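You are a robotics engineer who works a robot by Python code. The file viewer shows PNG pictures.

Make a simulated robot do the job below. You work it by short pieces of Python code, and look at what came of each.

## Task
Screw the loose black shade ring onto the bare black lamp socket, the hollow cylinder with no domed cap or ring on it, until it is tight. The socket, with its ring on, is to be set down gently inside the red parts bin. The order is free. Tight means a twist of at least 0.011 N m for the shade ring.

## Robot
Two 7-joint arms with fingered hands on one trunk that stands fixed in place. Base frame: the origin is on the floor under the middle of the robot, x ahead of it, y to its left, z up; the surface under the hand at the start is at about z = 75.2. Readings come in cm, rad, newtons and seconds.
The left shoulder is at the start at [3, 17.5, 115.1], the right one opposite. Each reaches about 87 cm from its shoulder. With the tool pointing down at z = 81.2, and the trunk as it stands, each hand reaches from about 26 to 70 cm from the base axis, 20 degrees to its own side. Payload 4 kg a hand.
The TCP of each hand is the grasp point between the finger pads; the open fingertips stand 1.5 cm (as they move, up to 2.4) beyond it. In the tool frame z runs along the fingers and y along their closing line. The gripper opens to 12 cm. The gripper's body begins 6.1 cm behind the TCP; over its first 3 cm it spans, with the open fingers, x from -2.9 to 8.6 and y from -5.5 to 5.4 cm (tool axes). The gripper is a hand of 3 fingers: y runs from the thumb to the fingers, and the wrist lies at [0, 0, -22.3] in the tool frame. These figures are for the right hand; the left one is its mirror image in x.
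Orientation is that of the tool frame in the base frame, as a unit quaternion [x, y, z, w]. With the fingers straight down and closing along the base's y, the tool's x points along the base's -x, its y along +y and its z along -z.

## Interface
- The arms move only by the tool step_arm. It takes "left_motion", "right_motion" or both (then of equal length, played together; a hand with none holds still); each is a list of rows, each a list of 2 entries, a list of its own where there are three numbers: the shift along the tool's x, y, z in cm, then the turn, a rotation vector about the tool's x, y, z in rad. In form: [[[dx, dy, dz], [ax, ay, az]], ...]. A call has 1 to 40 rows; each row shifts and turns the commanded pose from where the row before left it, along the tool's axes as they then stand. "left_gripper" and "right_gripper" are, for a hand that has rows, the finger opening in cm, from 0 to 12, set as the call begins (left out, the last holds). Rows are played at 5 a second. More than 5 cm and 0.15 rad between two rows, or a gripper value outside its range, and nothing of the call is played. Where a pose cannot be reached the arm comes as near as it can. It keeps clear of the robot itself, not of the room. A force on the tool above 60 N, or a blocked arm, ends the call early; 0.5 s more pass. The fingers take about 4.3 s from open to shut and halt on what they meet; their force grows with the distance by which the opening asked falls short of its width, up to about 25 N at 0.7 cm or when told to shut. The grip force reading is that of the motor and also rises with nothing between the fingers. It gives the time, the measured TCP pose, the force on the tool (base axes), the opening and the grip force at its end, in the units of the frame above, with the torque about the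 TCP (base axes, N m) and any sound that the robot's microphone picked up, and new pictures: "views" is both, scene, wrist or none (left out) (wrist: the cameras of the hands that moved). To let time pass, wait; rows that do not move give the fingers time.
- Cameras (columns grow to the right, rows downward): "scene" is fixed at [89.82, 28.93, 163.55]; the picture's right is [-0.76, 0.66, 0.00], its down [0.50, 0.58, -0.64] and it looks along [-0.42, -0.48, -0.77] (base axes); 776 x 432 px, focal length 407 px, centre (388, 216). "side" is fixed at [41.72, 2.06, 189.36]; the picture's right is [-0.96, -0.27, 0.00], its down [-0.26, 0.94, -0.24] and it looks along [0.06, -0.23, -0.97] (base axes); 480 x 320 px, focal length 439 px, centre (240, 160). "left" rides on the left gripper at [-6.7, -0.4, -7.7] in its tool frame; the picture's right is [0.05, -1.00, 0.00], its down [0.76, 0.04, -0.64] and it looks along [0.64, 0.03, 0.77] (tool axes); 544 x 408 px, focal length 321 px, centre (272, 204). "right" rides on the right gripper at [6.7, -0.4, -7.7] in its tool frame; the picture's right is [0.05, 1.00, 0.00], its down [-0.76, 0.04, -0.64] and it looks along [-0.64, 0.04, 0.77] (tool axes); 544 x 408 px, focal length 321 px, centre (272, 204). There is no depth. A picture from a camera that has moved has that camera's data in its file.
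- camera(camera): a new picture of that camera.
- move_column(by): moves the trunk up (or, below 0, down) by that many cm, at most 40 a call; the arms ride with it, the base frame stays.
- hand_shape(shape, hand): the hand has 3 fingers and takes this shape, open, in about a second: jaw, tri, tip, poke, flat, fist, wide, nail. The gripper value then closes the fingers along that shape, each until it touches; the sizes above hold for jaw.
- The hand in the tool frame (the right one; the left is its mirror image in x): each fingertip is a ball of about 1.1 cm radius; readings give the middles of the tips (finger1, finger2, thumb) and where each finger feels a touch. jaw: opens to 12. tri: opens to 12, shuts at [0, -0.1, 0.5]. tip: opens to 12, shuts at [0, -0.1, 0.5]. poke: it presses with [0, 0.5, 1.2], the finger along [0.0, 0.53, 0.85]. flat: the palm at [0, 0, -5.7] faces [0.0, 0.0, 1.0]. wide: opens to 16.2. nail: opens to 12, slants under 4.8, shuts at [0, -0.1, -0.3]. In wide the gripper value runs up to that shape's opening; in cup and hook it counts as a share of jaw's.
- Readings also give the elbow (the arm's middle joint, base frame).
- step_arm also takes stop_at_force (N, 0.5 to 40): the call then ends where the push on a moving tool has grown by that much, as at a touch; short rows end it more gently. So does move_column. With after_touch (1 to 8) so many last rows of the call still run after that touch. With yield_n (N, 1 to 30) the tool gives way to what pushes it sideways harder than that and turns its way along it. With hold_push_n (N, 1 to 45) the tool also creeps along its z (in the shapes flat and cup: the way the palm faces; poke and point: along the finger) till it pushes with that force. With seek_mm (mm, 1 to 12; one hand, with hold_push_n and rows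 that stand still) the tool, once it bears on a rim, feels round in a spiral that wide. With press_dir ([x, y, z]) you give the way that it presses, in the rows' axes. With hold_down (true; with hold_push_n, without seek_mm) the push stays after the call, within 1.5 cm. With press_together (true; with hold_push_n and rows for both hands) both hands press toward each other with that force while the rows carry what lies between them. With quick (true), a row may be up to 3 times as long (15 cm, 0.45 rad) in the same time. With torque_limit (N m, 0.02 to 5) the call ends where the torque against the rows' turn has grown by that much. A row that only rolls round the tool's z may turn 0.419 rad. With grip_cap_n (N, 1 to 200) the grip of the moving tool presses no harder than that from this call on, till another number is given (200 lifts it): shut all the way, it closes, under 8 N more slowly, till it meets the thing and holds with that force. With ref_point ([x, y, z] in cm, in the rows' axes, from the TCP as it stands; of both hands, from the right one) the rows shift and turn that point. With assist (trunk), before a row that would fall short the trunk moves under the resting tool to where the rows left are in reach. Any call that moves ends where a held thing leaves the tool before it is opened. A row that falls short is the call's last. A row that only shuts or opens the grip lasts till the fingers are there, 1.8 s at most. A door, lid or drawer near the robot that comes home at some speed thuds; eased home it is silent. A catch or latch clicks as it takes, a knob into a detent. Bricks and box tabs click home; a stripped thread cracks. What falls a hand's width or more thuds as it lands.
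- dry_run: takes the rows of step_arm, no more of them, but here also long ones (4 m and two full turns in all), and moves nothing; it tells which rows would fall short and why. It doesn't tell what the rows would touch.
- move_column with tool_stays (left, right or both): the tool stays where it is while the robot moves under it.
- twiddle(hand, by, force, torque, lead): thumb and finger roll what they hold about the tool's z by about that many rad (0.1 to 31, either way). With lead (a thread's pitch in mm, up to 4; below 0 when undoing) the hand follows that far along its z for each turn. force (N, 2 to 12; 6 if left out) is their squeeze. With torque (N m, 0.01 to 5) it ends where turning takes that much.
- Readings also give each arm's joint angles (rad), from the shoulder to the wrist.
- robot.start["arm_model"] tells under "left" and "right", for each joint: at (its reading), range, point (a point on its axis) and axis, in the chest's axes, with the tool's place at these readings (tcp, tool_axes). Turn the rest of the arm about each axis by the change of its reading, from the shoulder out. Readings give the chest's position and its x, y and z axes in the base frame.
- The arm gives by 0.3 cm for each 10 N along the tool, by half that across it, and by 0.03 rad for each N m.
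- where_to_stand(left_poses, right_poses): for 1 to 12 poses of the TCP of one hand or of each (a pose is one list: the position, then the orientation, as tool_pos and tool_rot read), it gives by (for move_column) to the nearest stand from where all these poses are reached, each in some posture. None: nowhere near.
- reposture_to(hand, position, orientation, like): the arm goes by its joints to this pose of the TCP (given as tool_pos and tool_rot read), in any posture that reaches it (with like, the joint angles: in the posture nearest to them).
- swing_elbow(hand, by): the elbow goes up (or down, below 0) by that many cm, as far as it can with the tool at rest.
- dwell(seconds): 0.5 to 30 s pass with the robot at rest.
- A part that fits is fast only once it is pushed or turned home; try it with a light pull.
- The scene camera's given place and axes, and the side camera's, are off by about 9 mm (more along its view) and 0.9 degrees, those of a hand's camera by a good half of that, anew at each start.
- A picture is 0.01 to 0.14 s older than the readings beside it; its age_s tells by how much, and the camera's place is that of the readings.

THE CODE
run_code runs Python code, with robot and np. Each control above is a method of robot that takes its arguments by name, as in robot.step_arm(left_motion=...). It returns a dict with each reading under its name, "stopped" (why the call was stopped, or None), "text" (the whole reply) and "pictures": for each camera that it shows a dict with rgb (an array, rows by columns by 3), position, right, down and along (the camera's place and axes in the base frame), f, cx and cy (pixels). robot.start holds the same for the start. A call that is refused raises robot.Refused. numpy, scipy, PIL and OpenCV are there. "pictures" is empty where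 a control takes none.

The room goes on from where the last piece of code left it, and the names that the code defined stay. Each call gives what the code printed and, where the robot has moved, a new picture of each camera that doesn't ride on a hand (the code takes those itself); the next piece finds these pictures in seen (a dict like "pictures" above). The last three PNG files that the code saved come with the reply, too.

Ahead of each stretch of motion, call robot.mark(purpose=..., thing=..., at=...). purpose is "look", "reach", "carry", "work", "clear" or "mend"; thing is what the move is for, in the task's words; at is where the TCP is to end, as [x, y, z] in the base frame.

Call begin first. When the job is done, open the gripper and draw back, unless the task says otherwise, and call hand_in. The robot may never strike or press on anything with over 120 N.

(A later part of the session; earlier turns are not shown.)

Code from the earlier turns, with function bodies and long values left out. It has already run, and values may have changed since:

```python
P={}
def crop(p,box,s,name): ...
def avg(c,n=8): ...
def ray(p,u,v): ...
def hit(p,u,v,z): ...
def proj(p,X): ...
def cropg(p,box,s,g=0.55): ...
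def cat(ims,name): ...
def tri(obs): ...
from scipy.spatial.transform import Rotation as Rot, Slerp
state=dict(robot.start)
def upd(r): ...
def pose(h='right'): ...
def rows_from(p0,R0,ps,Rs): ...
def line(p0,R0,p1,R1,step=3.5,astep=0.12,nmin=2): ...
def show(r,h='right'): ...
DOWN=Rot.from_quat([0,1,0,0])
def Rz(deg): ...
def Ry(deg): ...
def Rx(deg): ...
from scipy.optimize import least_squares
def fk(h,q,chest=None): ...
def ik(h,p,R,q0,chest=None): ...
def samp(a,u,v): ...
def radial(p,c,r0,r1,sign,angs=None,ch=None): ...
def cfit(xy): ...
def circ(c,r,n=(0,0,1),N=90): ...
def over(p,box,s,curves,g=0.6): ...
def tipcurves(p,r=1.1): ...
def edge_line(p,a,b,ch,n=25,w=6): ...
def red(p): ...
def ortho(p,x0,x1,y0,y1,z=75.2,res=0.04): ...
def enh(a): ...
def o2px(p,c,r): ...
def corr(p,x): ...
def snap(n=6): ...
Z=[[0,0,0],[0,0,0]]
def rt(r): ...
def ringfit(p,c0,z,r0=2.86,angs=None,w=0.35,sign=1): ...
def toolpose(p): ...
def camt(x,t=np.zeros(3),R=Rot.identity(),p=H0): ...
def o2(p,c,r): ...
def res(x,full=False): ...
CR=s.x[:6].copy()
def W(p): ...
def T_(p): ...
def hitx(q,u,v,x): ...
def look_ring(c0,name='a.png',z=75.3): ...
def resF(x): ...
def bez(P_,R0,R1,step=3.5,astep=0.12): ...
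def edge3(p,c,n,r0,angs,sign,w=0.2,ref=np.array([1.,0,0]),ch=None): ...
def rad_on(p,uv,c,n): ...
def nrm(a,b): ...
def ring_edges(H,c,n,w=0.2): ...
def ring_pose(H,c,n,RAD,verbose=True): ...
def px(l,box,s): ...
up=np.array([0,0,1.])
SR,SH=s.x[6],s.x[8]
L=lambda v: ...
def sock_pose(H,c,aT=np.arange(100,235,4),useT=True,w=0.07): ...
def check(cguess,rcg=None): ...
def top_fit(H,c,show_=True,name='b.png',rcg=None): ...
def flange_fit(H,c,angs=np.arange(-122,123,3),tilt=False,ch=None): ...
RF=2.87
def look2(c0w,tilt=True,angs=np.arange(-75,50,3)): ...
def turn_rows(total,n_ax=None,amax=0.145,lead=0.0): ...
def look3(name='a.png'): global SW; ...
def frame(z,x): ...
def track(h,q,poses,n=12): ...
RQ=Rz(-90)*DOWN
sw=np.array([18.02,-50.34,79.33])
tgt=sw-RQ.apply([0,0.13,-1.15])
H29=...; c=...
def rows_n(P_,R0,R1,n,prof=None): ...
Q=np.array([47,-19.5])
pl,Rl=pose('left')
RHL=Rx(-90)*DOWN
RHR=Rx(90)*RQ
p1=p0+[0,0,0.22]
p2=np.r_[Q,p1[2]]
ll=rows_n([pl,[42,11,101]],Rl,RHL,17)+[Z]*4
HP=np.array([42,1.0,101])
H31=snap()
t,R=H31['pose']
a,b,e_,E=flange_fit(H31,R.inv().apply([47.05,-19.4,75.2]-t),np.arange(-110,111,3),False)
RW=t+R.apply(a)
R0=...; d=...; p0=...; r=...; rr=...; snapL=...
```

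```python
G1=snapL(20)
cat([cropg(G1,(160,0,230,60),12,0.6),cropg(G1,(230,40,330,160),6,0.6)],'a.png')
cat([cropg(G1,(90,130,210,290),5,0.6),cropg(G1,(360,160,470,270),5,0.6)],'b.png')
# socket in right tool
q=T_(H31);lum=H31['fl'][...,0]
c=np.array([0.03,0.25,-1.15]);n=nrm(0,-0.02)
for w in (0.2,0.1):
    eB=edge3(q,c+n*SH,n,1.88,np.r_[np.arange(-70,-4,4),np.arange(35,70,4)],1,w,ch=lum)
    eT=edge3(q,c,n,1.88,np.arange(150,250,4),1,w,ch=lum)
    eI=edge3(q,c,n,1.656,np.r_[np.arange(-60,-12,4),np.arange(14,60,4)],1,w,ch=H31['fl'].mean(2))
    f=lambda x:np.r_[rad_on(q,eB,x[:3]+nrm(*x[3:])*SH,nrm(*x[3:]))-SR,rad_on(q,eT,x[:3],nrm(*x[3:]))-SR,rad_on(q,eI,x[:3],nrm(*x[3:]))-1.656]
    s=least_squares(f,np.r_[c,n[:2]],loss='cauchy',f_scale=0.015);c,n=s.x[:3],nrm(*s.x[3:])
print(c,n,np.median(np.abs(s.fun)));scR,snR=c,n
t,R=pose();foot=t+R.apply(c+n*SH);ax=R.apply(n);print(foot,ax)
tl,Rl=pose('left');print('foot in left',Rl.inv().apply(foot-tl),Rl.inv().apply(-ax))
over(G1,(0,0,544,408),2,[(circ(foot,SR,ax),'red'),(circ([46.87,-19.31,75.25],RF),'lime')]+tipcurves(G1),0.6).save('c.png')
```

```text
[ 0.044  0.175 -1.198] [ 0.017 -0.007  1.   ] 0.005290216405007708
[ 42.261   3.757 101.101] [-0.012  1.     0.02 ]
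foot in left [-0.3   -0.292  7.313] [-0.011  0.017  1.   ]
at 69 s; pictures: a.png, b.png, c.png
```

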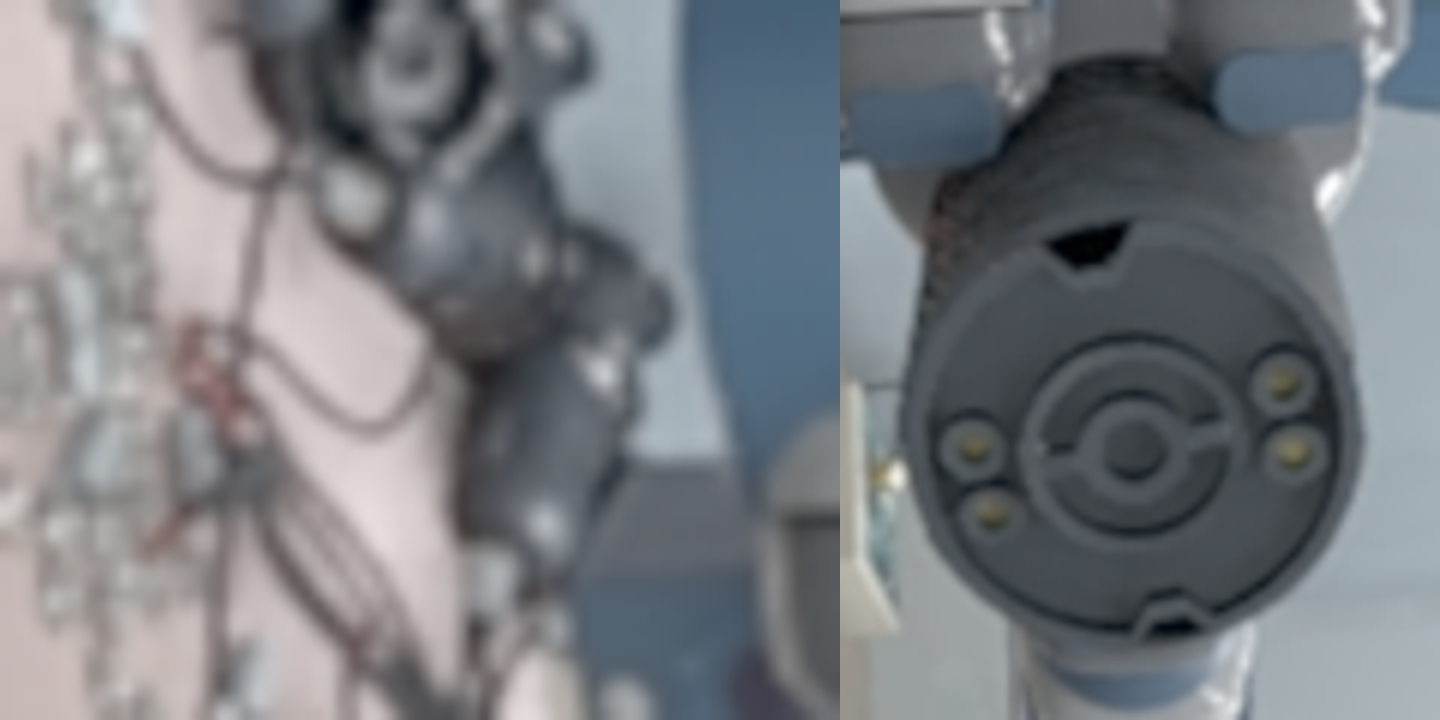

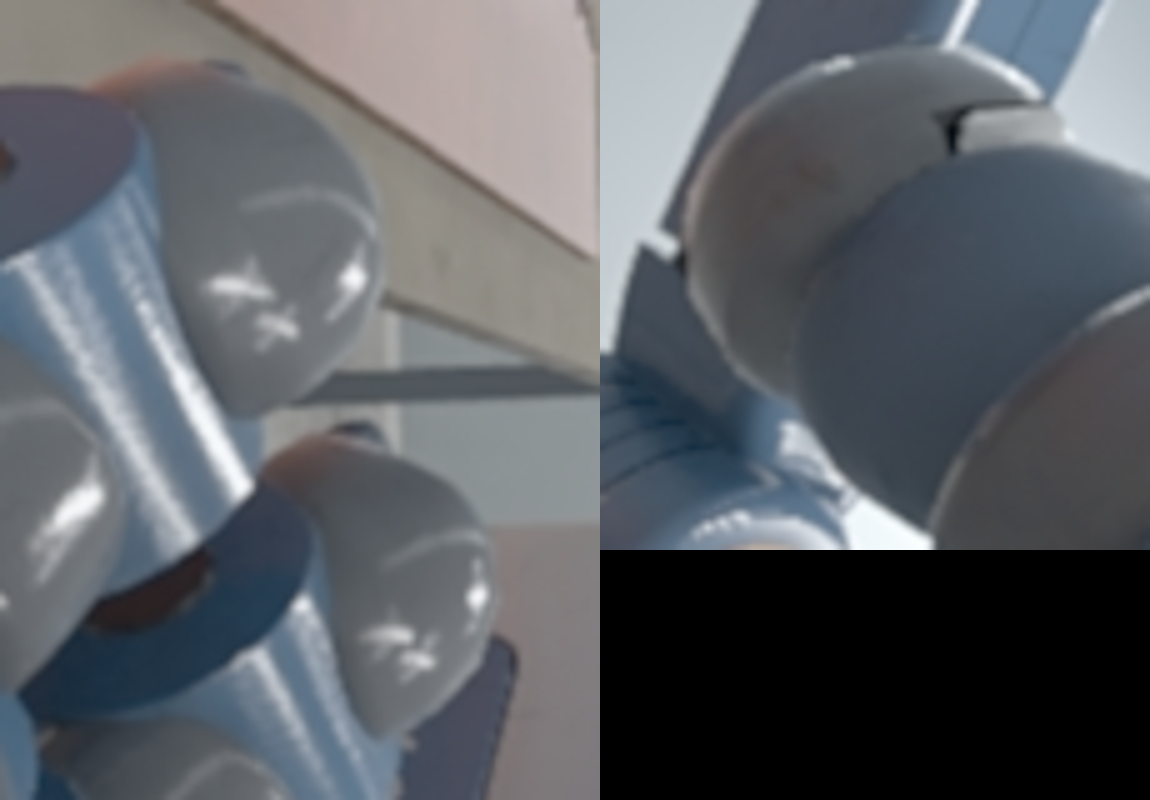

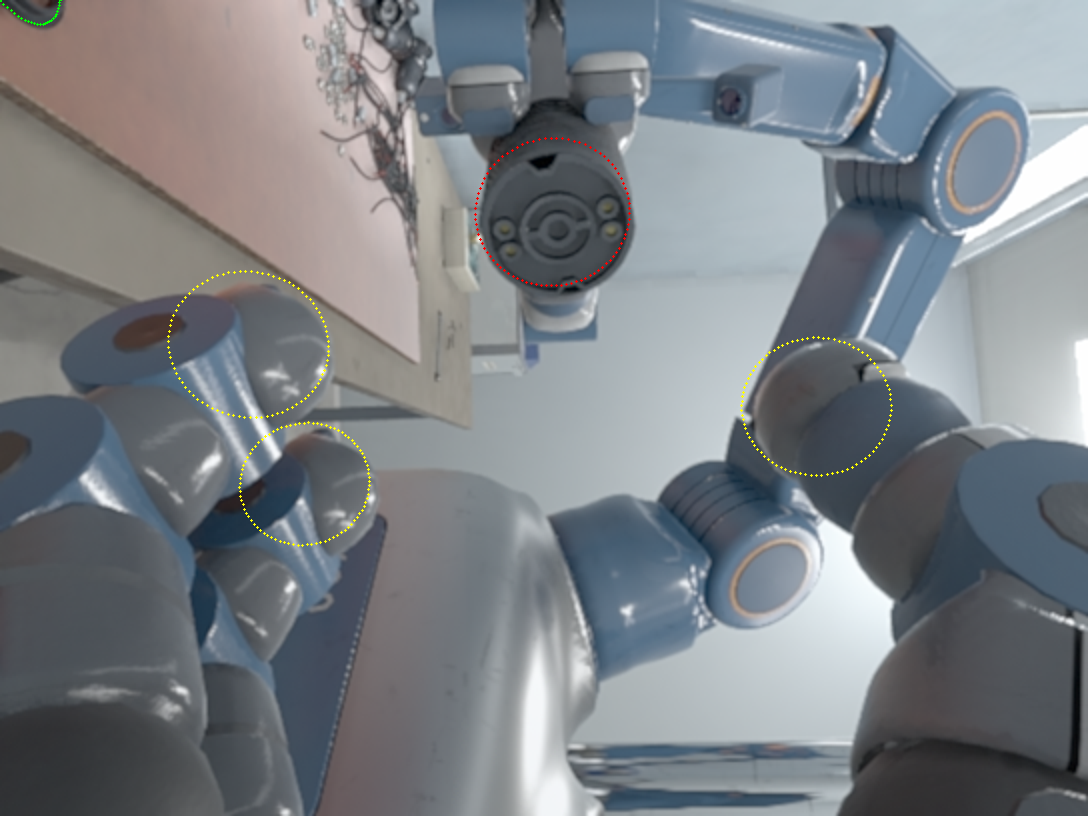

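```python
P['left']['pose']=(np.array(robot.start['left_tool_pos']),Rot.from_quat(robot.start['left_tool_rot']))
OL=[];BL=[]
for p in (P['left'],G1):
    t,R=p['pose'];OL.append(R.inv().apply(p['position']-t));BL.append(R.inv()*Rot.from_matrix(np.stack([p['right'],p['down'],p['along']],1)))
OFFL=np.mean(OL,0);BL0=Rot.concatenate(BL).mean()
def camtL(x,t=np.zeros(3),R=Rot.identity(),p=None):
    q=dict(G1 if p is None else p);q['position']=t+R.apply(OFFL+BL0.apply(x[:3]));q['right'],q['down'],q['along']=(R*BL0*Rot.from_rotvec(x[3:6])).as_matrix().T;return q
b1=np.array([90,130,0,0]);b2=np.array([360,160,0,0])
silL=[(0,px([(270,82),(330,125),(370,190),(386,255),(375,315),(330,375)],b1,5)),(1,px([(400,458),(450,490),(485,545),(497,600),(480,660),(440,705)],b1,5)),(2,px([(200,76),(140,120),(100,180),(86,250),(100,315),(140,370)],b2,5))]
fo=px([(62,430),(70,500),(105,570),(170,622),(290,650),(420,615),(490,550),(522,460),(515,385),(290,213)],np.array([230,40,0,0]),6)
footL=Rl.inv().apply(foot-tl);axL=Rl.inv().apply(-ax)
def resL(x):
    q=camtL(x[:6]);r=[];c=x[6:9]
    for k,pts in silL:
        T=G1['tips'][k]+x[9+3*k:12+3*k]+(np.array([0,0.04,-0.075]) if k<2 else 0)
        r+=[(np.linalg.norm(np.cross(T-q['position'],ray(q,u,v)))-(1.17 if k==2 else 1.066))/0.05 for u,v in pts]
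    r+=list((rad_on(q,fo,c,axL)-SR)/0.025)
    w=camtL(x[:6],*G1['pose'])
    r+=list((rad_on(w,np.array([[22,13.8],[10,10],[31,5]]),np.array([46.87,-19.31,75.25]),up)-RF)/0.2)
    r+=list((proj(w,[-16.5,-73.6,75.2])-[209.5,181])/2.5)
    return np.r_[r,(c-footL)/0.15,x[9:]/0.06,x[:3]/[0.5,0.5,0.8],x[3:6]/0.009]
s=least_squares(resL,np.r_[np.zeros(6),footL,np.zeros(9)]);print(s.x[:9],s.cost);CL=s.x[:6].copy();footL=s.x[6:9]
def W(p): return camt(CR,*p['pose'],p=p) if p['cam']=='right' else camtL(CL,*p['pose'],p=p)
def T_(p): return camt(CR,p=p) if p['cam']=='right' else camtL(CL,p=p)
footW=tl+Rl.apply(footL)
RLg=frame(-ax,Rl.apply([1,0,0]))
tgt=footW-RLg.apply([0,0.15,-0.65])
robot.mark(purpose='reach',thing='bare black lamp socket, by its foot',at=L(tgt))
ll=bez([tl,tgt-RLg.apply([0,0,4]),tgt],Rl,RLg,step=2)
d=robot.dry_run(left_motion=ll)['text'];print(d)
if d.startswith('every'):
    r=upd(robot.step_arm(left_motion=ll,left_gripper=4.8));print(r['text'])
    G2=snapL();H33=snap()
    cat([cropg(G2,(80,20,480,340),2,0.6),cropg(H33,(80,20,480,340),2,0.6)],'a.png')
```

```text
[-0.259 -0.214  0.06   0.001  0.     0.001 -0.18  -0.171  7.279] 4.448950731104166
every row is in reach
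left fingertips at the last pose, as now bent (base frame): [[43.6, 2.7, 96.9], [40.6, 2.7, 96.9], [42.1, 2.7, 105.6]]
t: 70.3
left_tool_pos: [42.18, 3.14, 101.22]
left_tool_rot: [-0.004, 0.714, -0.7, 0.003]
left_wrist_force: [-0.1, 0.7, 0.9]
left_ft_torque: [0.03, 0.02, -0.02]
left_grip_width: 4.82
left_grasp_force: 0.0
left_shape: jaw
left_fingertips: [[-1.51, 3.43, 0.43], [1.53, 3.38, 0.45], [-0.01, -3.66, 0.46]]
left_joint angles: [0.658, 0.949, 0.443, 1.951, 0.929, 1.03, 0.468]
left_elbow: [27.1, 38.76, 125.31]
right_tool_pos: [42.14, 0.85, 100.97]
right_tool_rot: [-0.5, -0.499, -0.497, 0.504]
right_wrist_force: [0.2, 0.7, -0.8]
right_ft_torque: [0.0, 0.0, -0.01]
right_grip_width: 3.02
right_grasp_force: 5.4
right_shape: nail
right_fingertips: [[1.41, 2.57, -0.43], [-1.46, 2.5, -0.33], [-0.03, -2.75, -0.52]]
right_touch: [[0.91, 1.8, 0.29], [-0.92, 1.69, 0.37], [0.01, -1.73, -0.45]]
right_joint angles: [0.258, 0.939, 0.056, 1.95, 1.243, 1.25, -1.292]
right_elbow: [31.31, -29.81, 128.32]
left joints allow a turn about the tool's z of: [5.061, -2.618]
trunk travel left (down, up): [-21.3, 32.7]
chest position: [0.11, -0.04, 115.06]
chest axes: [[1.0, 0.0, -0.0004], [0.0, 1.0, 0.0], [0.0004, 0.0, 1.0]]
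at 70 s; pictures: scene, side, a.png
```

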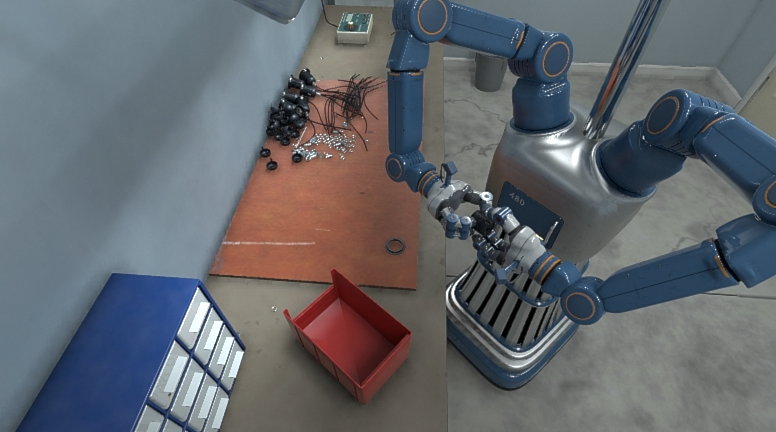

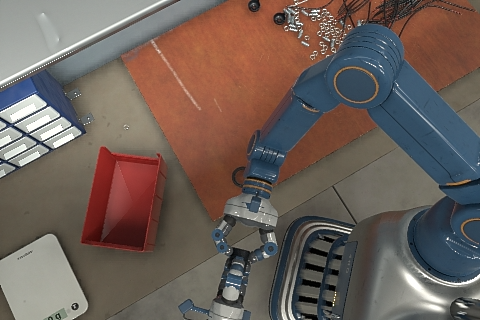

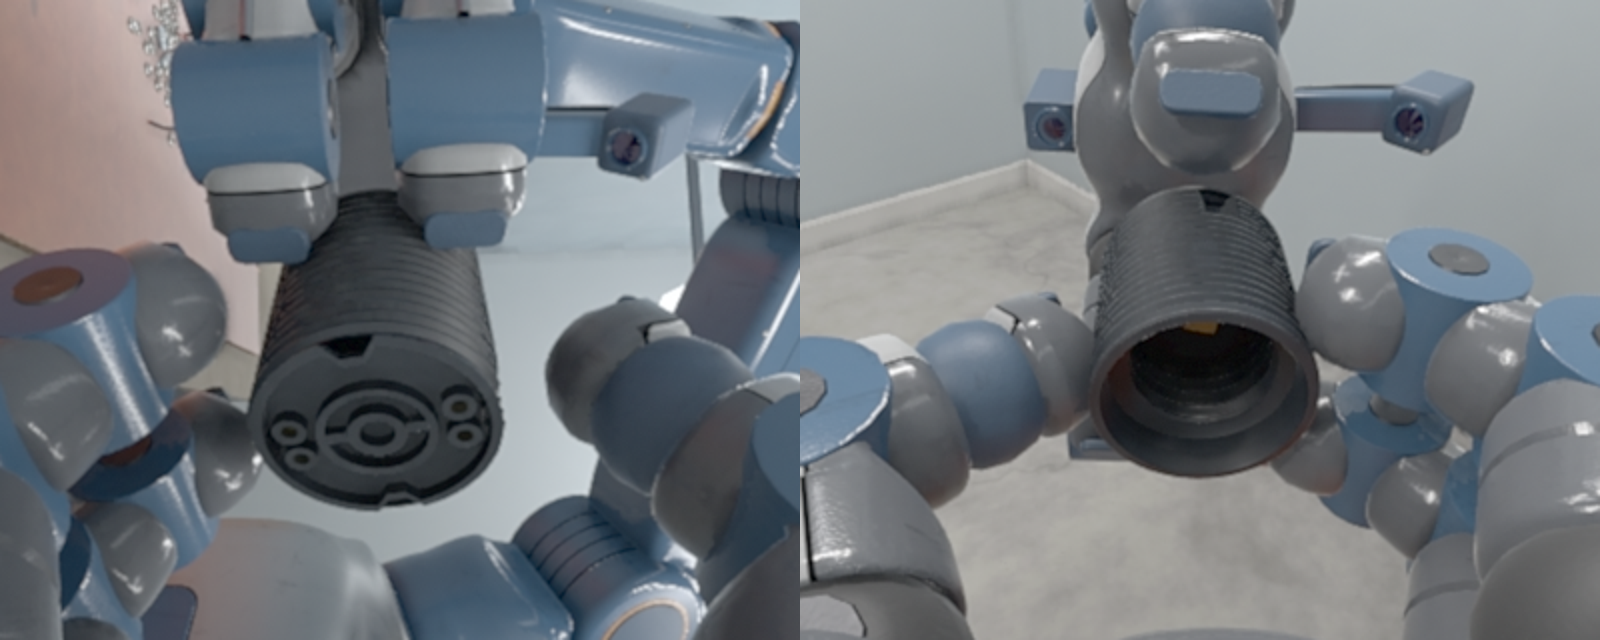

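```python
fo2=px([(248,420),(262,460),(300,492),(350,508),(440,500),(480,475),(501,430),(400,333),(450,350),(290,360)],np.array([80,20,0,0]),2)
q=T_(G2);s=least_squares(lambda x:rad_on(q,fo2,x,up)-SR,[0,0.1,-0.65]);print(s.x,s.fun.round(2))
if np.linalg.norm(s.x[:2]-[0,0.15])<0.3:
    r=upd(robot.step_arm(left_motion=[Z],left_gripper=0,grip_cap_n=8));print(r['text'])
    G3=snapL();H34=snap()
    cat([cropg(G3,(80,20,480,340),2,0.6),cropg(H34,(80,20,480,340),2,0.6)],'a.png')
```

```text
[ 0.014  0.275 -0.649] [ 0.03  0.01 -0.01 -0.03  0.01  0.02 -0.02  0.02 -0.   -0.04]
t: 72.1
left_tool_pos: [42.17, 3.16, 101.22]
left_tool_rot: [-0.004, 0.714, -0.7, 0.003]
left_wrist_force: [-0.5, -0.3, 0.2]
left_mean force: [-0.11, 0.09, 0.22]
left_ft_torque: [-0.01, 0.03, -0.02]
left_grip_width: 2.97
left_grasp_force: 5.3
left_shape: jaw
left_fingertips: [[-1.55, 2.78, 0.49], [1.54, 2.53, 0.44], [0.05, -2.59, 0.27]]
left_touch: [[-1.34, 2.02, 0.76], [0.94, 1.85, 0.35], [-0.18, -1.62, 0.39]]
left_joint angles: [0.658, 0.949, 0.442, 1.951, 0.929, 1.03, 0.468]
left_elbow: [26.86, 38.6, 125.04]
right_tool_pos: [42.14, 0.84, 100.96]
right_tool_rot: [-0.499, -0.5, -0.497, 0.503]
right_wrist_force: [0.3, 0.4, -0.6]
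right_mean force: [0.05, -0.13, -0.3]
right_ft_torque: [-0.05, -0.01, 0.0]
right_grip_width: 3.03
right_grasp_force: 6.2
right_shape: nail
right_fingertips: [[1.41, 2.57, -0.43], [-1.46, 2.5, -0.33], [-0.03, -2.75, -0.52]]
right_touch: [[0.86, 1.76, 0.22], [-1.16, 1.8, 0.5], [-0.04, -1.64, -0.52]]
right_joint angles: [0.258, 0.939, 0.056, 1.95, 1.243, 1.25, -1.292]
right_elbow: [31.31, -29.81, 128.32]
left joints allow a turn about the tool's z of: [5.061, -2.618]
trunk travel left (down, up): [-21.3, 32.7]
chest position: [0.11, -0.05, 115.06]
chest axes: [[1.0, 0.0, -0.0004], [0.0, 1.0, 0.0], [0.0004, 0.0, 1.0]]
at 72 s; pictures: scene, side, a.png
```

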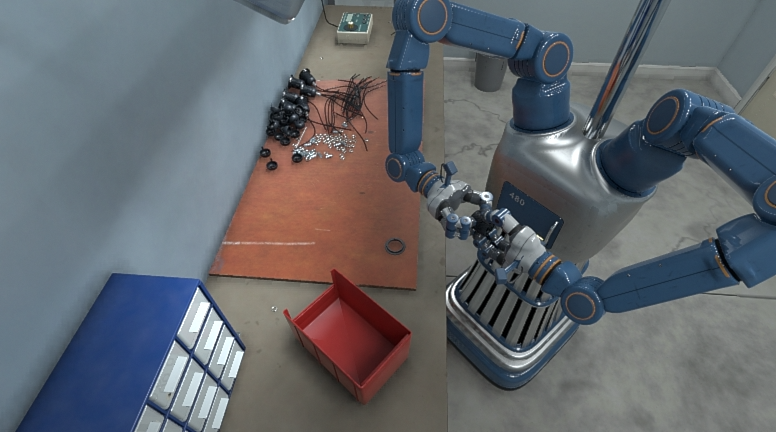

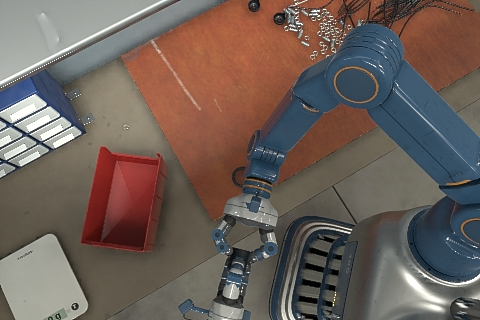

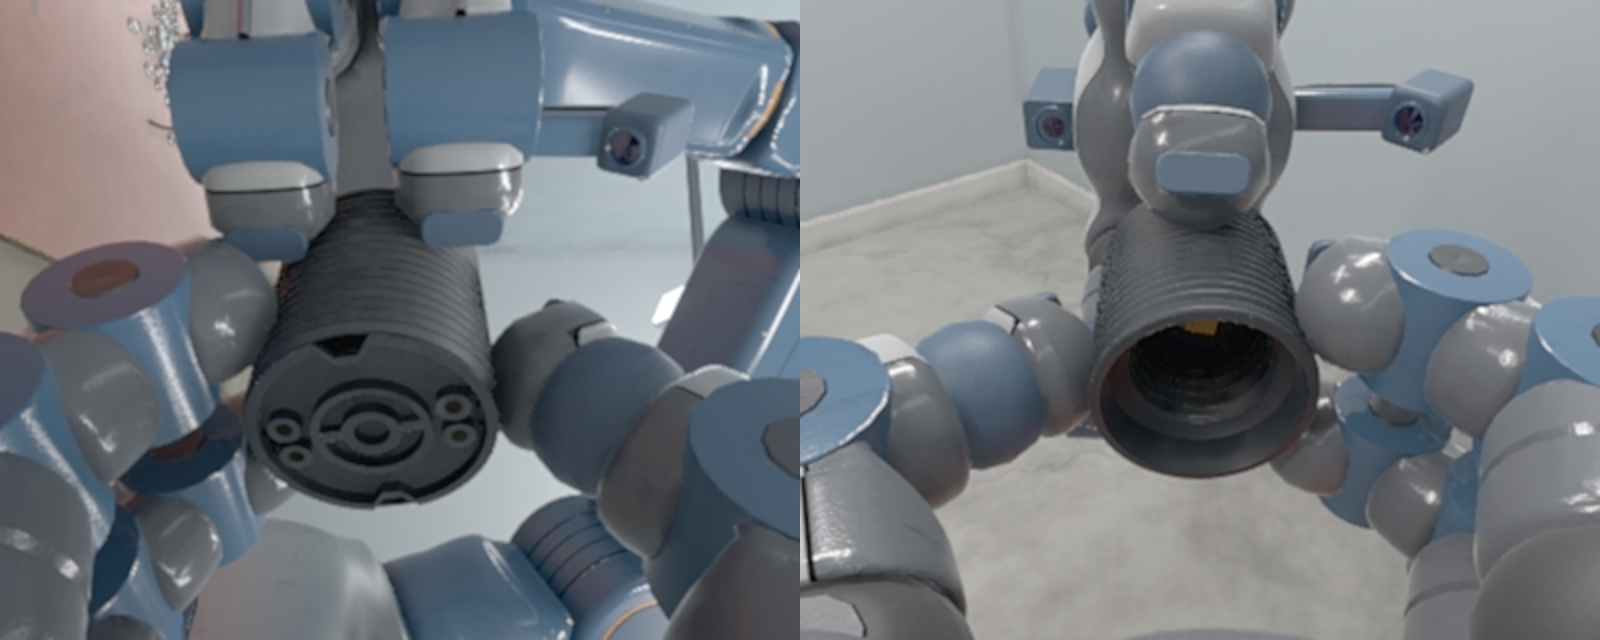

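```python
RP=np.array([36,-37,90.]);RRp=frame([0.53,0.85,0],[0,0,1])
robot.mark(purpose='clear',thing='bare black lamp socket',at=L(RP))
r=upd(robot.step_arm(right_motion=[Z,Z,Z,[[0,0,-0.6],[0,0,0]],[[0,0,-1.5],[0,0,0]],[[0,0,-2.0],[0,0,0]],[[0,0,-1.2],[0,0,0]]],right_gripper=4.7))
print(state['left_grip_width'],r.get('left_touch'),state['left_grasp_force'])
G4=snapL();H35=snap();H35['lpose']=pose('left')
cat([cropg(G4,(80,20,480,340),2,0.6),cropg(H35,(80,20,480,340),2,0.6)],'b.png')
p0,R0=pose();pl,Rl=pose('left')
RLd=Rz(10)*DOWN
hv=np.array([46.87,-19.31,77.8])-RLd.apply([0,0.3,3.45])
rr=rows_n([p0,p0+[0,-15,0],RP],R0,RRp,14)+[Z]*6
ll=[Z]*2+rows_n([pl,pl+[2,-12,-2],hv+[0,0,10],hv],Rl,RLd,18)
d=robot.dry_run(left_motion=ll,right_motion=rr)['text'];print(d)
if d.startswith('every') and state['left_grasp_force']>3:
    robot.mark(purpose='carry',thing='bare black lamp socket, mouth down into the shade ring',at=L(hv-[0,0,2]))
    r=upd(robot.step_arm(left_motion=ll,right_motion=rr,right_gripper=8));print(r['text'])
    G5=snapL();H36=snap()
    cropg(G5,(100,20,460,300),3,0.6).save('a.png');cropg(H36,(130,60,430,280),4,0.6).save('c.png')
```

```text
2.97 [[-1.16, 1.88, 0.59], [0.85, 1.82, 0.48], [-0.12, -1.64, 0.26]] 7.0
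every row is in reach
left fingertips at the last pose, as now bent (base frame): [[47.9, -16.7, 80.9], [45.0, -17.4, 81.0], [47.4, -22.2, 81.1]]
right fingertips at the last pose, as now bent (base frame): [[38.8, -39.1, 91.6], [38.8, -39.1, 88.6], [32.8, -35.6, 90.1]]
t: 79.3
left_tool_pos: [46.84, -19.73, 81.36]
left_tool_rot: [-0.087, 0.996, 0.001, 0.001]
left_wrist_force: [-0.4, 1.0, -0.3]
left_ft_torque: [-0.01, -0.04, 0.03]
left_grip_width: 3.0
left_grasp_force: 8.4
left_shape: jaw
left_fingertips: [[-1.55, 2.78, 0.49], [1.46, 2.46, 0.47], [-0.01, -2.51, 0.19]]
left_touch: [[-1.18, 1.87, 0.48], [0.95, 1.86, 0.45], [-0.09, -1.56, 0.39]]
left_joint angles: [-0.942, 1.581, -0.642, 1.072, 0.55, 0.876, 2.162]
left_elbow: [24.43, -7.82, 120.72]
right_tool_pos: [36.02, -37.06, 90.04]
right_tool_rot: [0.618, 0.343, 0.618, -0.344]
right_wrist_force: [-0.3, 0.8, -0.2]
right_ft_torque: [0.01, 0.02, 0.05]
right_grip_width: 8.1
right_grasp_force: 0.1
right_shape: nail
right_fingertips: [[1.55, 5.11, 0.52], [-1.41, 4.96, 0.54], [0.03, -5.2, 0.33]]
right_joint angles: [0.967, 1.049, -0.234, 1.562, 1.096, 1.709, -1.375]
right_elbow: [19.53, -46.21, 119.23]
left joints allow a turn about the tool's z of: [5.934, -1.047]
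right joints allow a turn about the tool's z of: [4.363, -1.745]
trunk travel left (down, up): [-21.3, 32.7]
chest position: [0.1, -0.07, 115.08]
chest axes: [[1.0, 0.0, -0.0003], [0.0, 1.0, 0.0001], [0.0003, -0.0001, 1.0]]
at 79 s; pictures: scene, side, b.png, a.png, c.png
```

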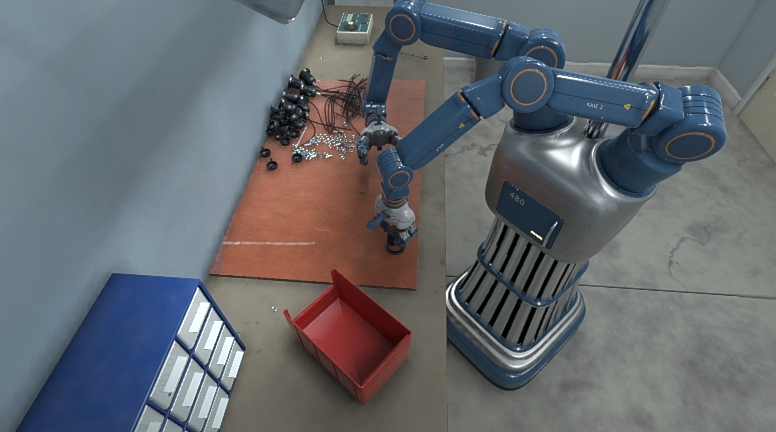

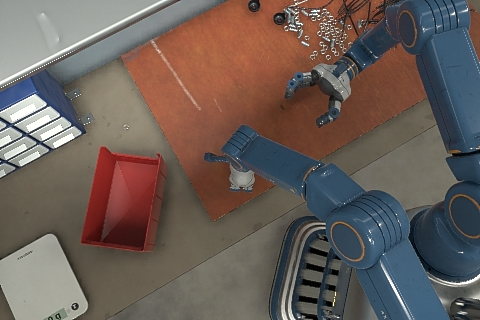

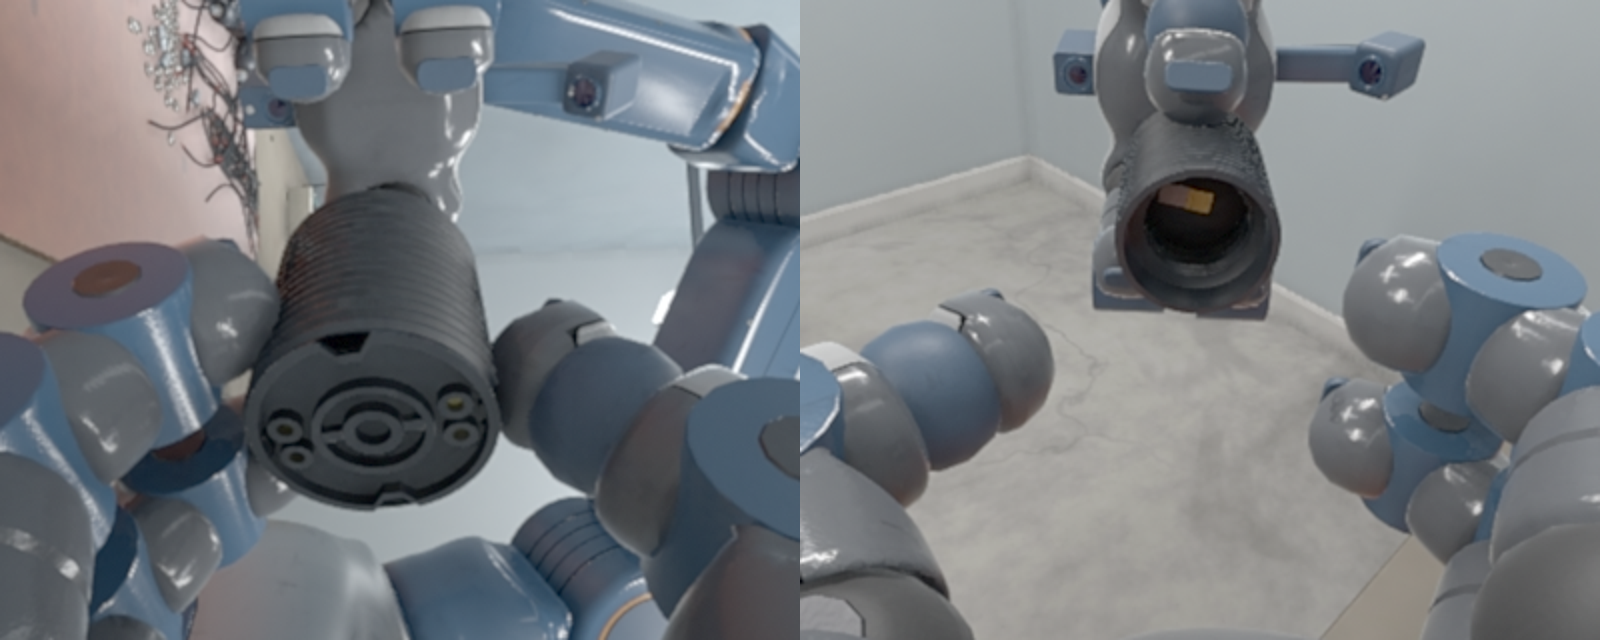

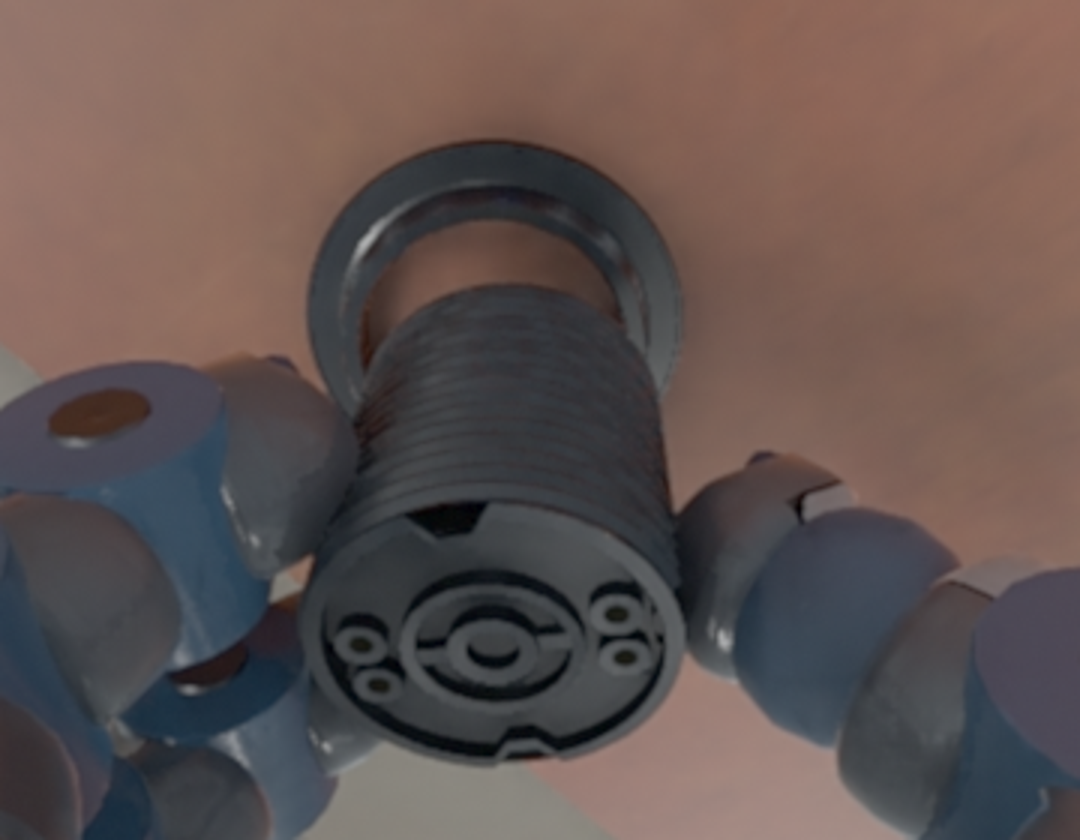

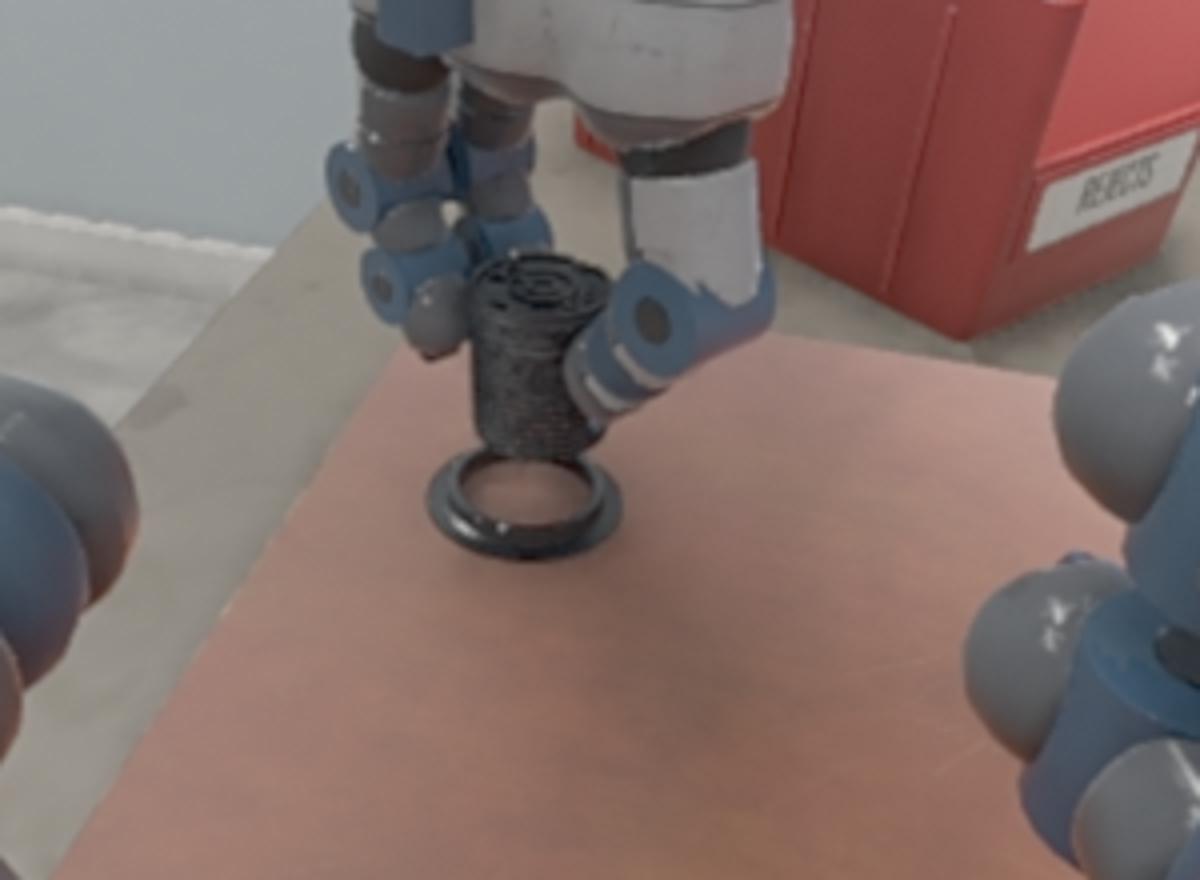

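```python
def sockL(G,c,n,mouth=np.arange(125,236,4)):
    q=T_(G);rd=G['fl'][...,0];lum=G['fl'].mean(2);c=np.array(c,float)
    for w in (0.15,0.08):
        eM=edge3(q,c+n*SH,n,1.88,mouth,1,w,ch=rd)
        eF=edge3(q,c,n,1.88,np.r_[np.arange(-65,-28,3),np.arange(6,34,3)],1,w,ch=rd)
        eN=edge3(q,c,n,1.86,np.r_[np.arange(120,148,4),np.arange(185,245,4)],-1,w,ch=lum)
        f=lambda x:np.r_[rad_on(q,eM,x[:3]+nrm(*x[3:])*SH,nrm(*x[3:]))-SR,rad_on(q,eF,x[:3],nrm(*x[3:]))-SR,rad_on(q,eN,x[:3],nrm(*x[3:]))-SR]
        s=least_squares(f,np.r_[c,n[:2]],loss='cauchy',f_scale=0.015);c,n=s.x[:3],nrm(*s.x[3:])
    print('foot',c,'axis',n,'mouth',c+n*SH,np.median(np.abs(s.fun)).round(4));return c,n
fc,fn=sockL(G5,[0.02,0.3,-0.65],nrm(0,0))
t,R=G5['pose']
a,b,e_,E=flange_fit(G5,R.inv().apply([46.87,-19.31,75.2]-t),np.arange(75,290,3),False);print('ring',a,b,e_,t+R.apply(a))
over(T_(G5),(180,50,360,290),4,[(circ(a,RF,b),'red'),(circ(a-b*0.6,1.98,b),'red'),(circ(fc,SR,fn),'lime'),(circ(fc+fn*SH,SR,fn),'yellow')],0.5).save('a.png')
tl,Rl=H35['lpose']
cat([over(W(H35),(220,60,340,190),5,[(circ(tl+Rl.apply(fc),SR,Rl.apply(fn)),'lime'),(circ(tl+Rl.apply(fc+fn*SH),SR,Rl.apply(fn)),'yellow')]),
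over(W(H36),(225,115,300,210),8,[(circ(t+R.apply(fc),SR,R.apply(fn)),'lime'),(circ(t+R.apply(fc+fn*SH),SR,R.apply(fn)),'yellow'),(circ(t+R.apply(a),RF),'red')])],'b.png')
```

```text
foot [-0.085  0.386 -0.791] axis [-0.027 -0.038  0.999] mouth [-0.198  0.232  3.31 ] 0.0048
ring [0.055 0.487 6.144] [ 0.002 -0.002  1.   ] 0.0031083698083114175 [ 46.713 -19.247  75.216]
at 79 s; pictures: a.png, b.png
```

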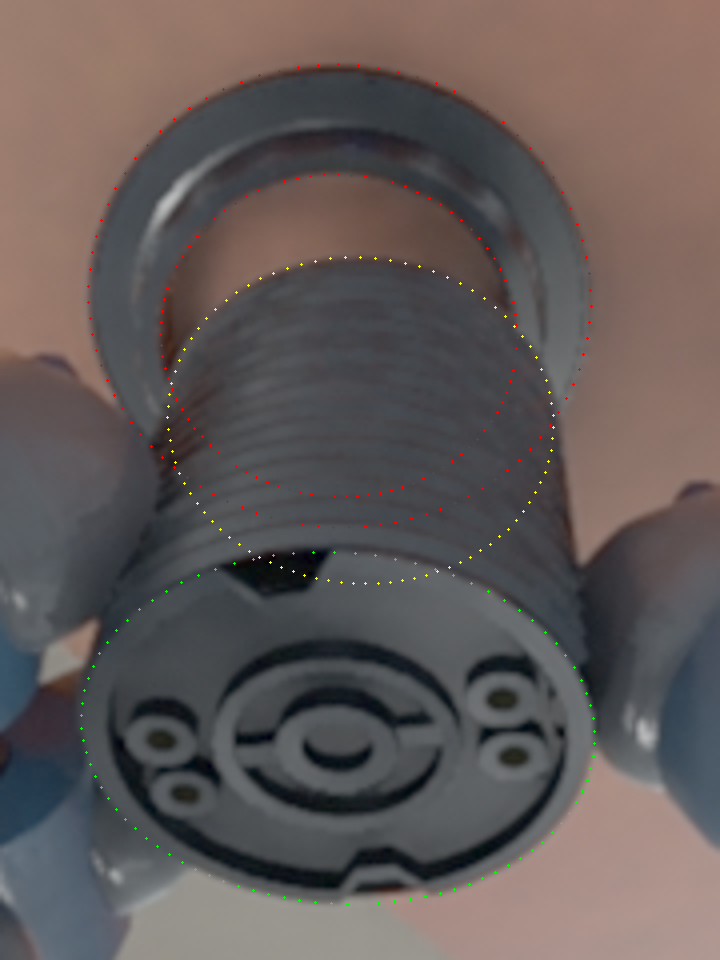

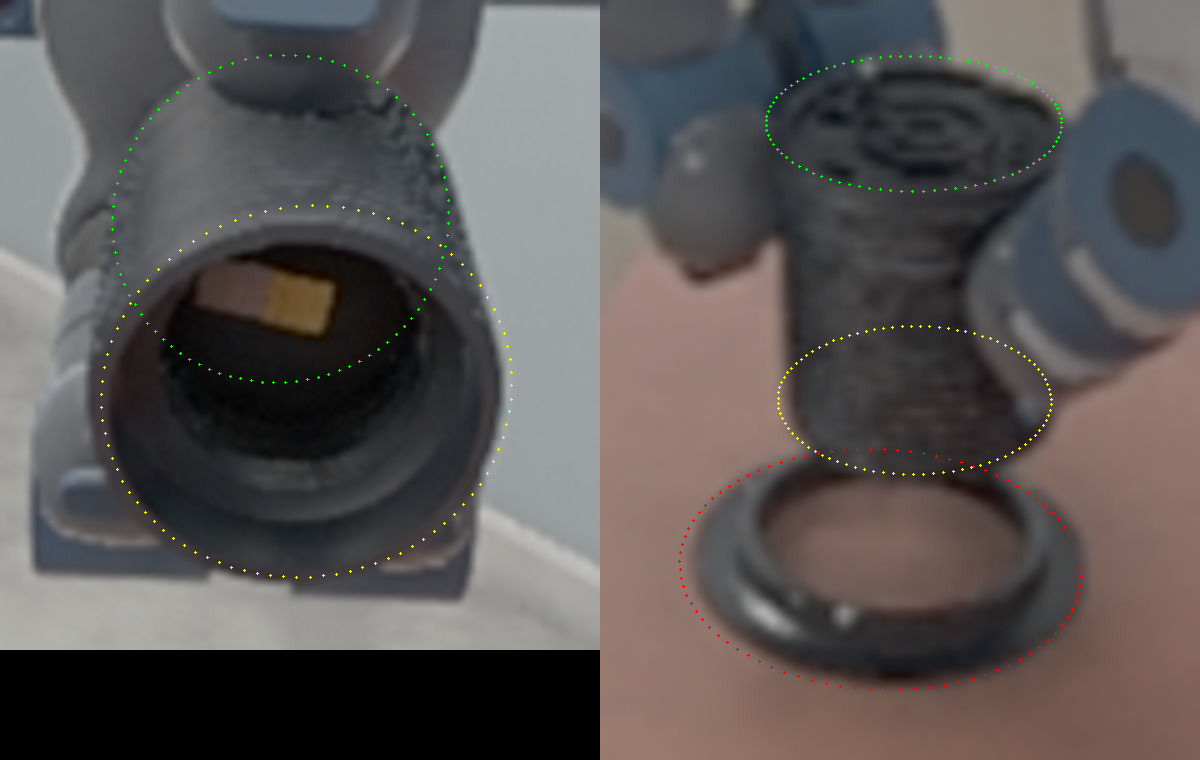

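```python
MO=np.array([-0.17,0.235,3.35]);AX=nrm(-0.022,-0.038)
t,R=pose('left');ringW=t+R.apply(a);ringW[2]=75.8
def align(R,axis_tool,w=np.array([0,0,-1.])):
    v=R.apply(axis_tool);k=np.cross(v,w);return Rot.from_rotvec(k/np.linalg.norm(k)*np.arcsin(np.linalg.norm(k)))*R
Rlev=align(R,AX);Rt=Rlev*Rot.from_rotvec([0.18,0,0])
yd=Rlev.apply([0,1,0]);yd[2]=0;yd/=np.linalg.norm(yd)
print('low edge dz',(Rt.apply(np.cross(AX,[1,0,0])*1.9))[2])
m0=t+R.apply(MO)
def seg(pa,Ra,pb,Rb,n,ease=True):
    tt=np.arange(1,n+1)/n;s_=3*tt**2-2*tt**3 if ease else tt;rv=(Ra.inv()*Rb).as_rotvec()
    return [pa+(pb-pa)*x for x in s_],[Ra*Rot.from_rotvec(rv*x) for x in s_]
m1=ringW-yd*0.35+[0,0,0.10];m2=ringW+yd*0.25+[0,0,0.06];m3=ringW+yd*0.33+[0,0,-0.2]
ps,Rs=[],[]
for args in ((m0,R,m1,Rt,6),(m1,Rt,m2,Rt,3),(m2,Rt,m3,Rlev,7)):
    x,y=seg(*args);ps+=x;Rs+=y
rows=rows_from(t,R,[p-Q_.apply(MO) for p,Q_ in zip(ps,Rs)],Rs)+[Z]*2
robot.mark(purpose='work',thing='lamp socket into the shade ring',at=L(m3-Rlev.apply(MO)))
def lt(r):
    print('\n'.join(l for l in r['text'].split('\n') if not l.startswith(('right','chest','trunk'))))
r=upd(robot.step_arm(left_motion=rows,stop_at_force=4));lt(r)
def lookL():
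    G=snapL();H=snap();H['lpose']=pose('left');t,R=G['pose'];n=R.inv().apply([0,0,-1])
    g=MO+n*((t+R.apply(MO))[2]-75.2)
    a,b,e_,E=flange_fit(G,g,np.arange(115,290,3),False);d=a-n*0.6-MO
    print('ring',a,round(e_,4),'world',t+R.apply(a),'gap',round(d@n,3),'lat',d-n*(d@n),'mouth z',(t+R.apply(MO))[2].round(2),'yaw',round(np.degrees(np.arctan2(*(-R.apply([1,0,0]))[[1,0]])),1))
    cat([cropg(G,(180,60,360,290),4,0.5),cropg(H,(215,120,315,220),8,0.5)],'a.png');return G,H
G6,H37=lookL()
```

```text
low edge dz -0.339991870719969
t: 83.1
left_tool_pos: [46.6, -19.01, 78.98]
left_tool_rot: [-0.088, 0.996, 0.009, -0.012]
left_wrist_force: [-1.0, 0.3, 1.5]
left_ft_torque: [-0.04, 0.0, -0.01]
left_grip_width: 2.82
left_grasp_force: 7.7
left_shape: jaw
left_fingertips: [[-1.55, 2.78, 0.49], [1.46, 2.46, 0.47], [-0.01, -2.51, 0.19]]
left_touch: [[-1.06, 1.89, 0.4], [1.0, 1.88, 0.49], [-0.13, -1.55, 0.21]]
left_joint angles: [-0.911, 1.63, -0.635, 1.028, 0.548, 0.89, 2.168]
left_elbow: [25.02, -7.66, 119.16]
left joints allow a turn about the tool's z of: [5.934, -1.047]
stopped in row 17 (left hand): the force on the tool changed by as much as was asked; the commanded pose now lies on the row's line, as far along as the tool got
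ring [-0.103  0.3    4.   ] 0.0027 world [ 46.547 -18.633  74.986] gap 0.047 lat [0.081 0.078 0.003] mouth z 75.63 yaw 10.1
at 83 s; pictures: scene, side, a.png
```

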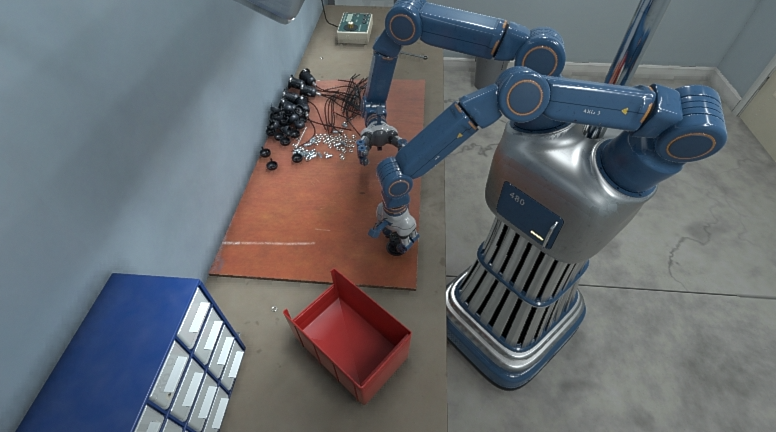

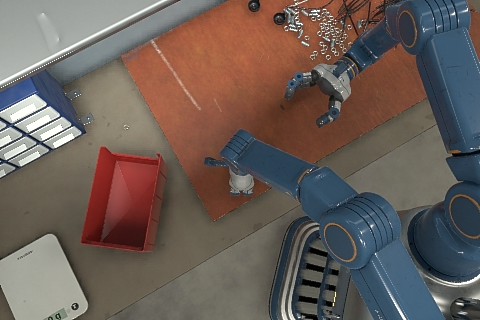

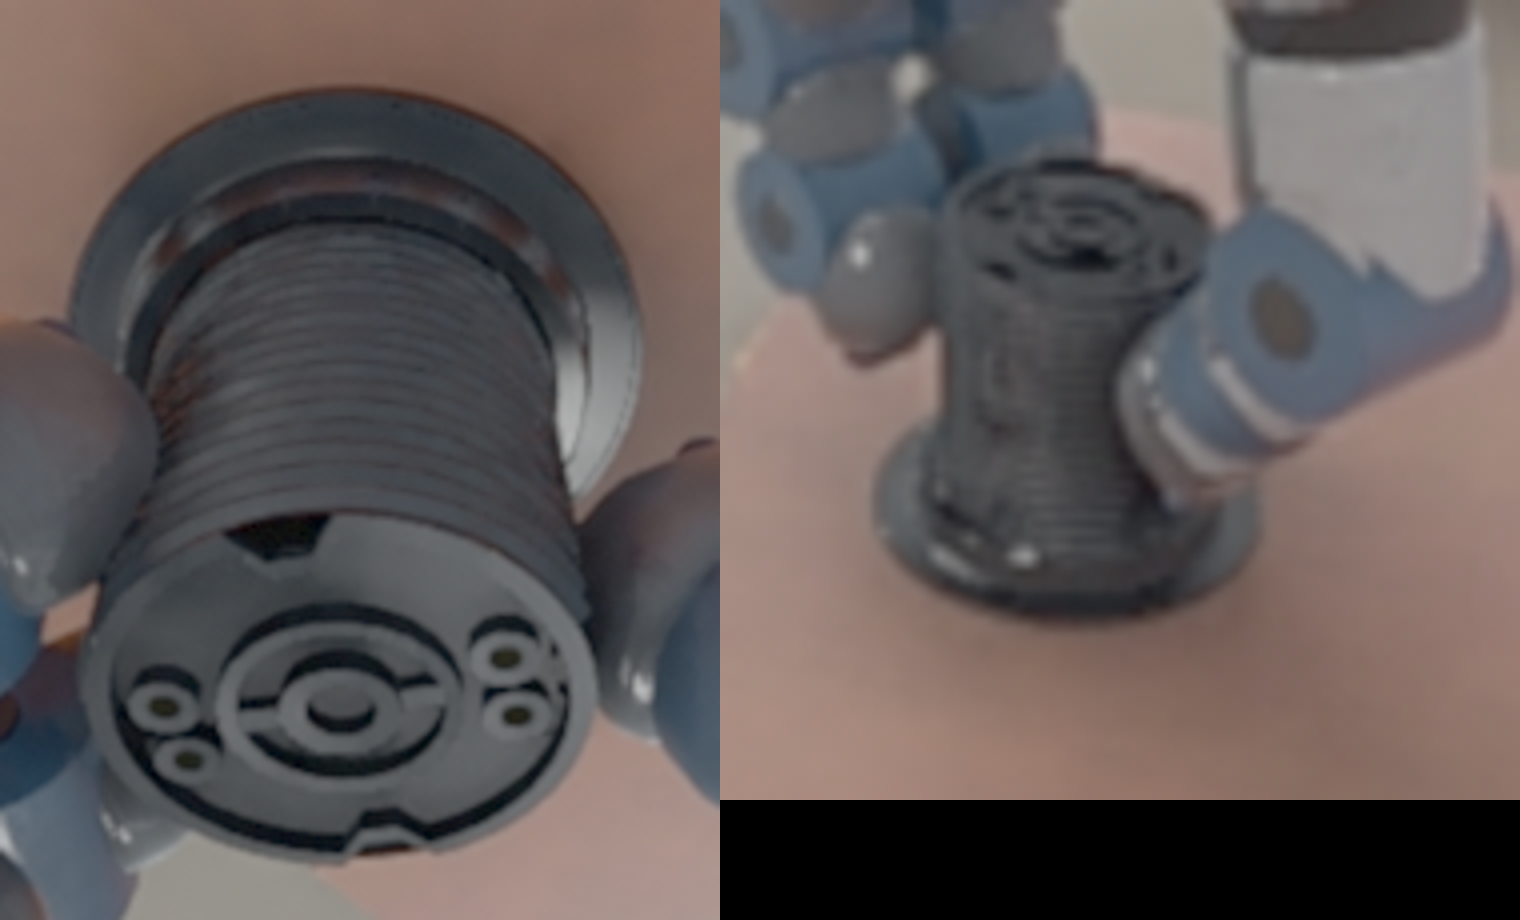

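```python
def footfit(G,c,n):
    q=T_(G);rd=G['fl'][...,0];lum=G['fl'].mean(2);c=np.array(c,float)
    for w in (0.15,0.08):
        eF=edge3(q,c,n,1.88,np.r_[np.arange(-65,-28,3),np.arange(6,34,3)],1,w,ch=rd)
        eN=edge3(q,c,n,1.86,np.r_[np.arange(120,148,4),np.arange(185,245,4)],-1,w,ch=lum)
        s=least_squares(lambda x:np.r_[rad_on(q,eF,x,n)-SR,rad_on(q,eN,x,n)-SR],c,loss='cauchy',f_scale=0.015);c=s.x
    return c
print(footfit(G5,fc,fn),footfit(G6,fc,fn))
G6=snapL(16)
print(flange_fit(G6,[-0.1,0.3,3.9],np.arange(115,290,3),True)[:3],G6['pose'][1].inv().apply([0,0,-1]))
cropg(G6,(190,75,350,195),8,0.45).save('a.png')
```

```text
[-0.079  0.387 -0.786] [-0.127  0.401 -0.844]
(array([-0.139,  0.293,  3.64 ]), array([ 0.074, -0.03 ,  0.997]), np.float64(0.002884331150449615)) [-0.022 -0.02   1.   ]
at 83 s; pictures: a.png
```

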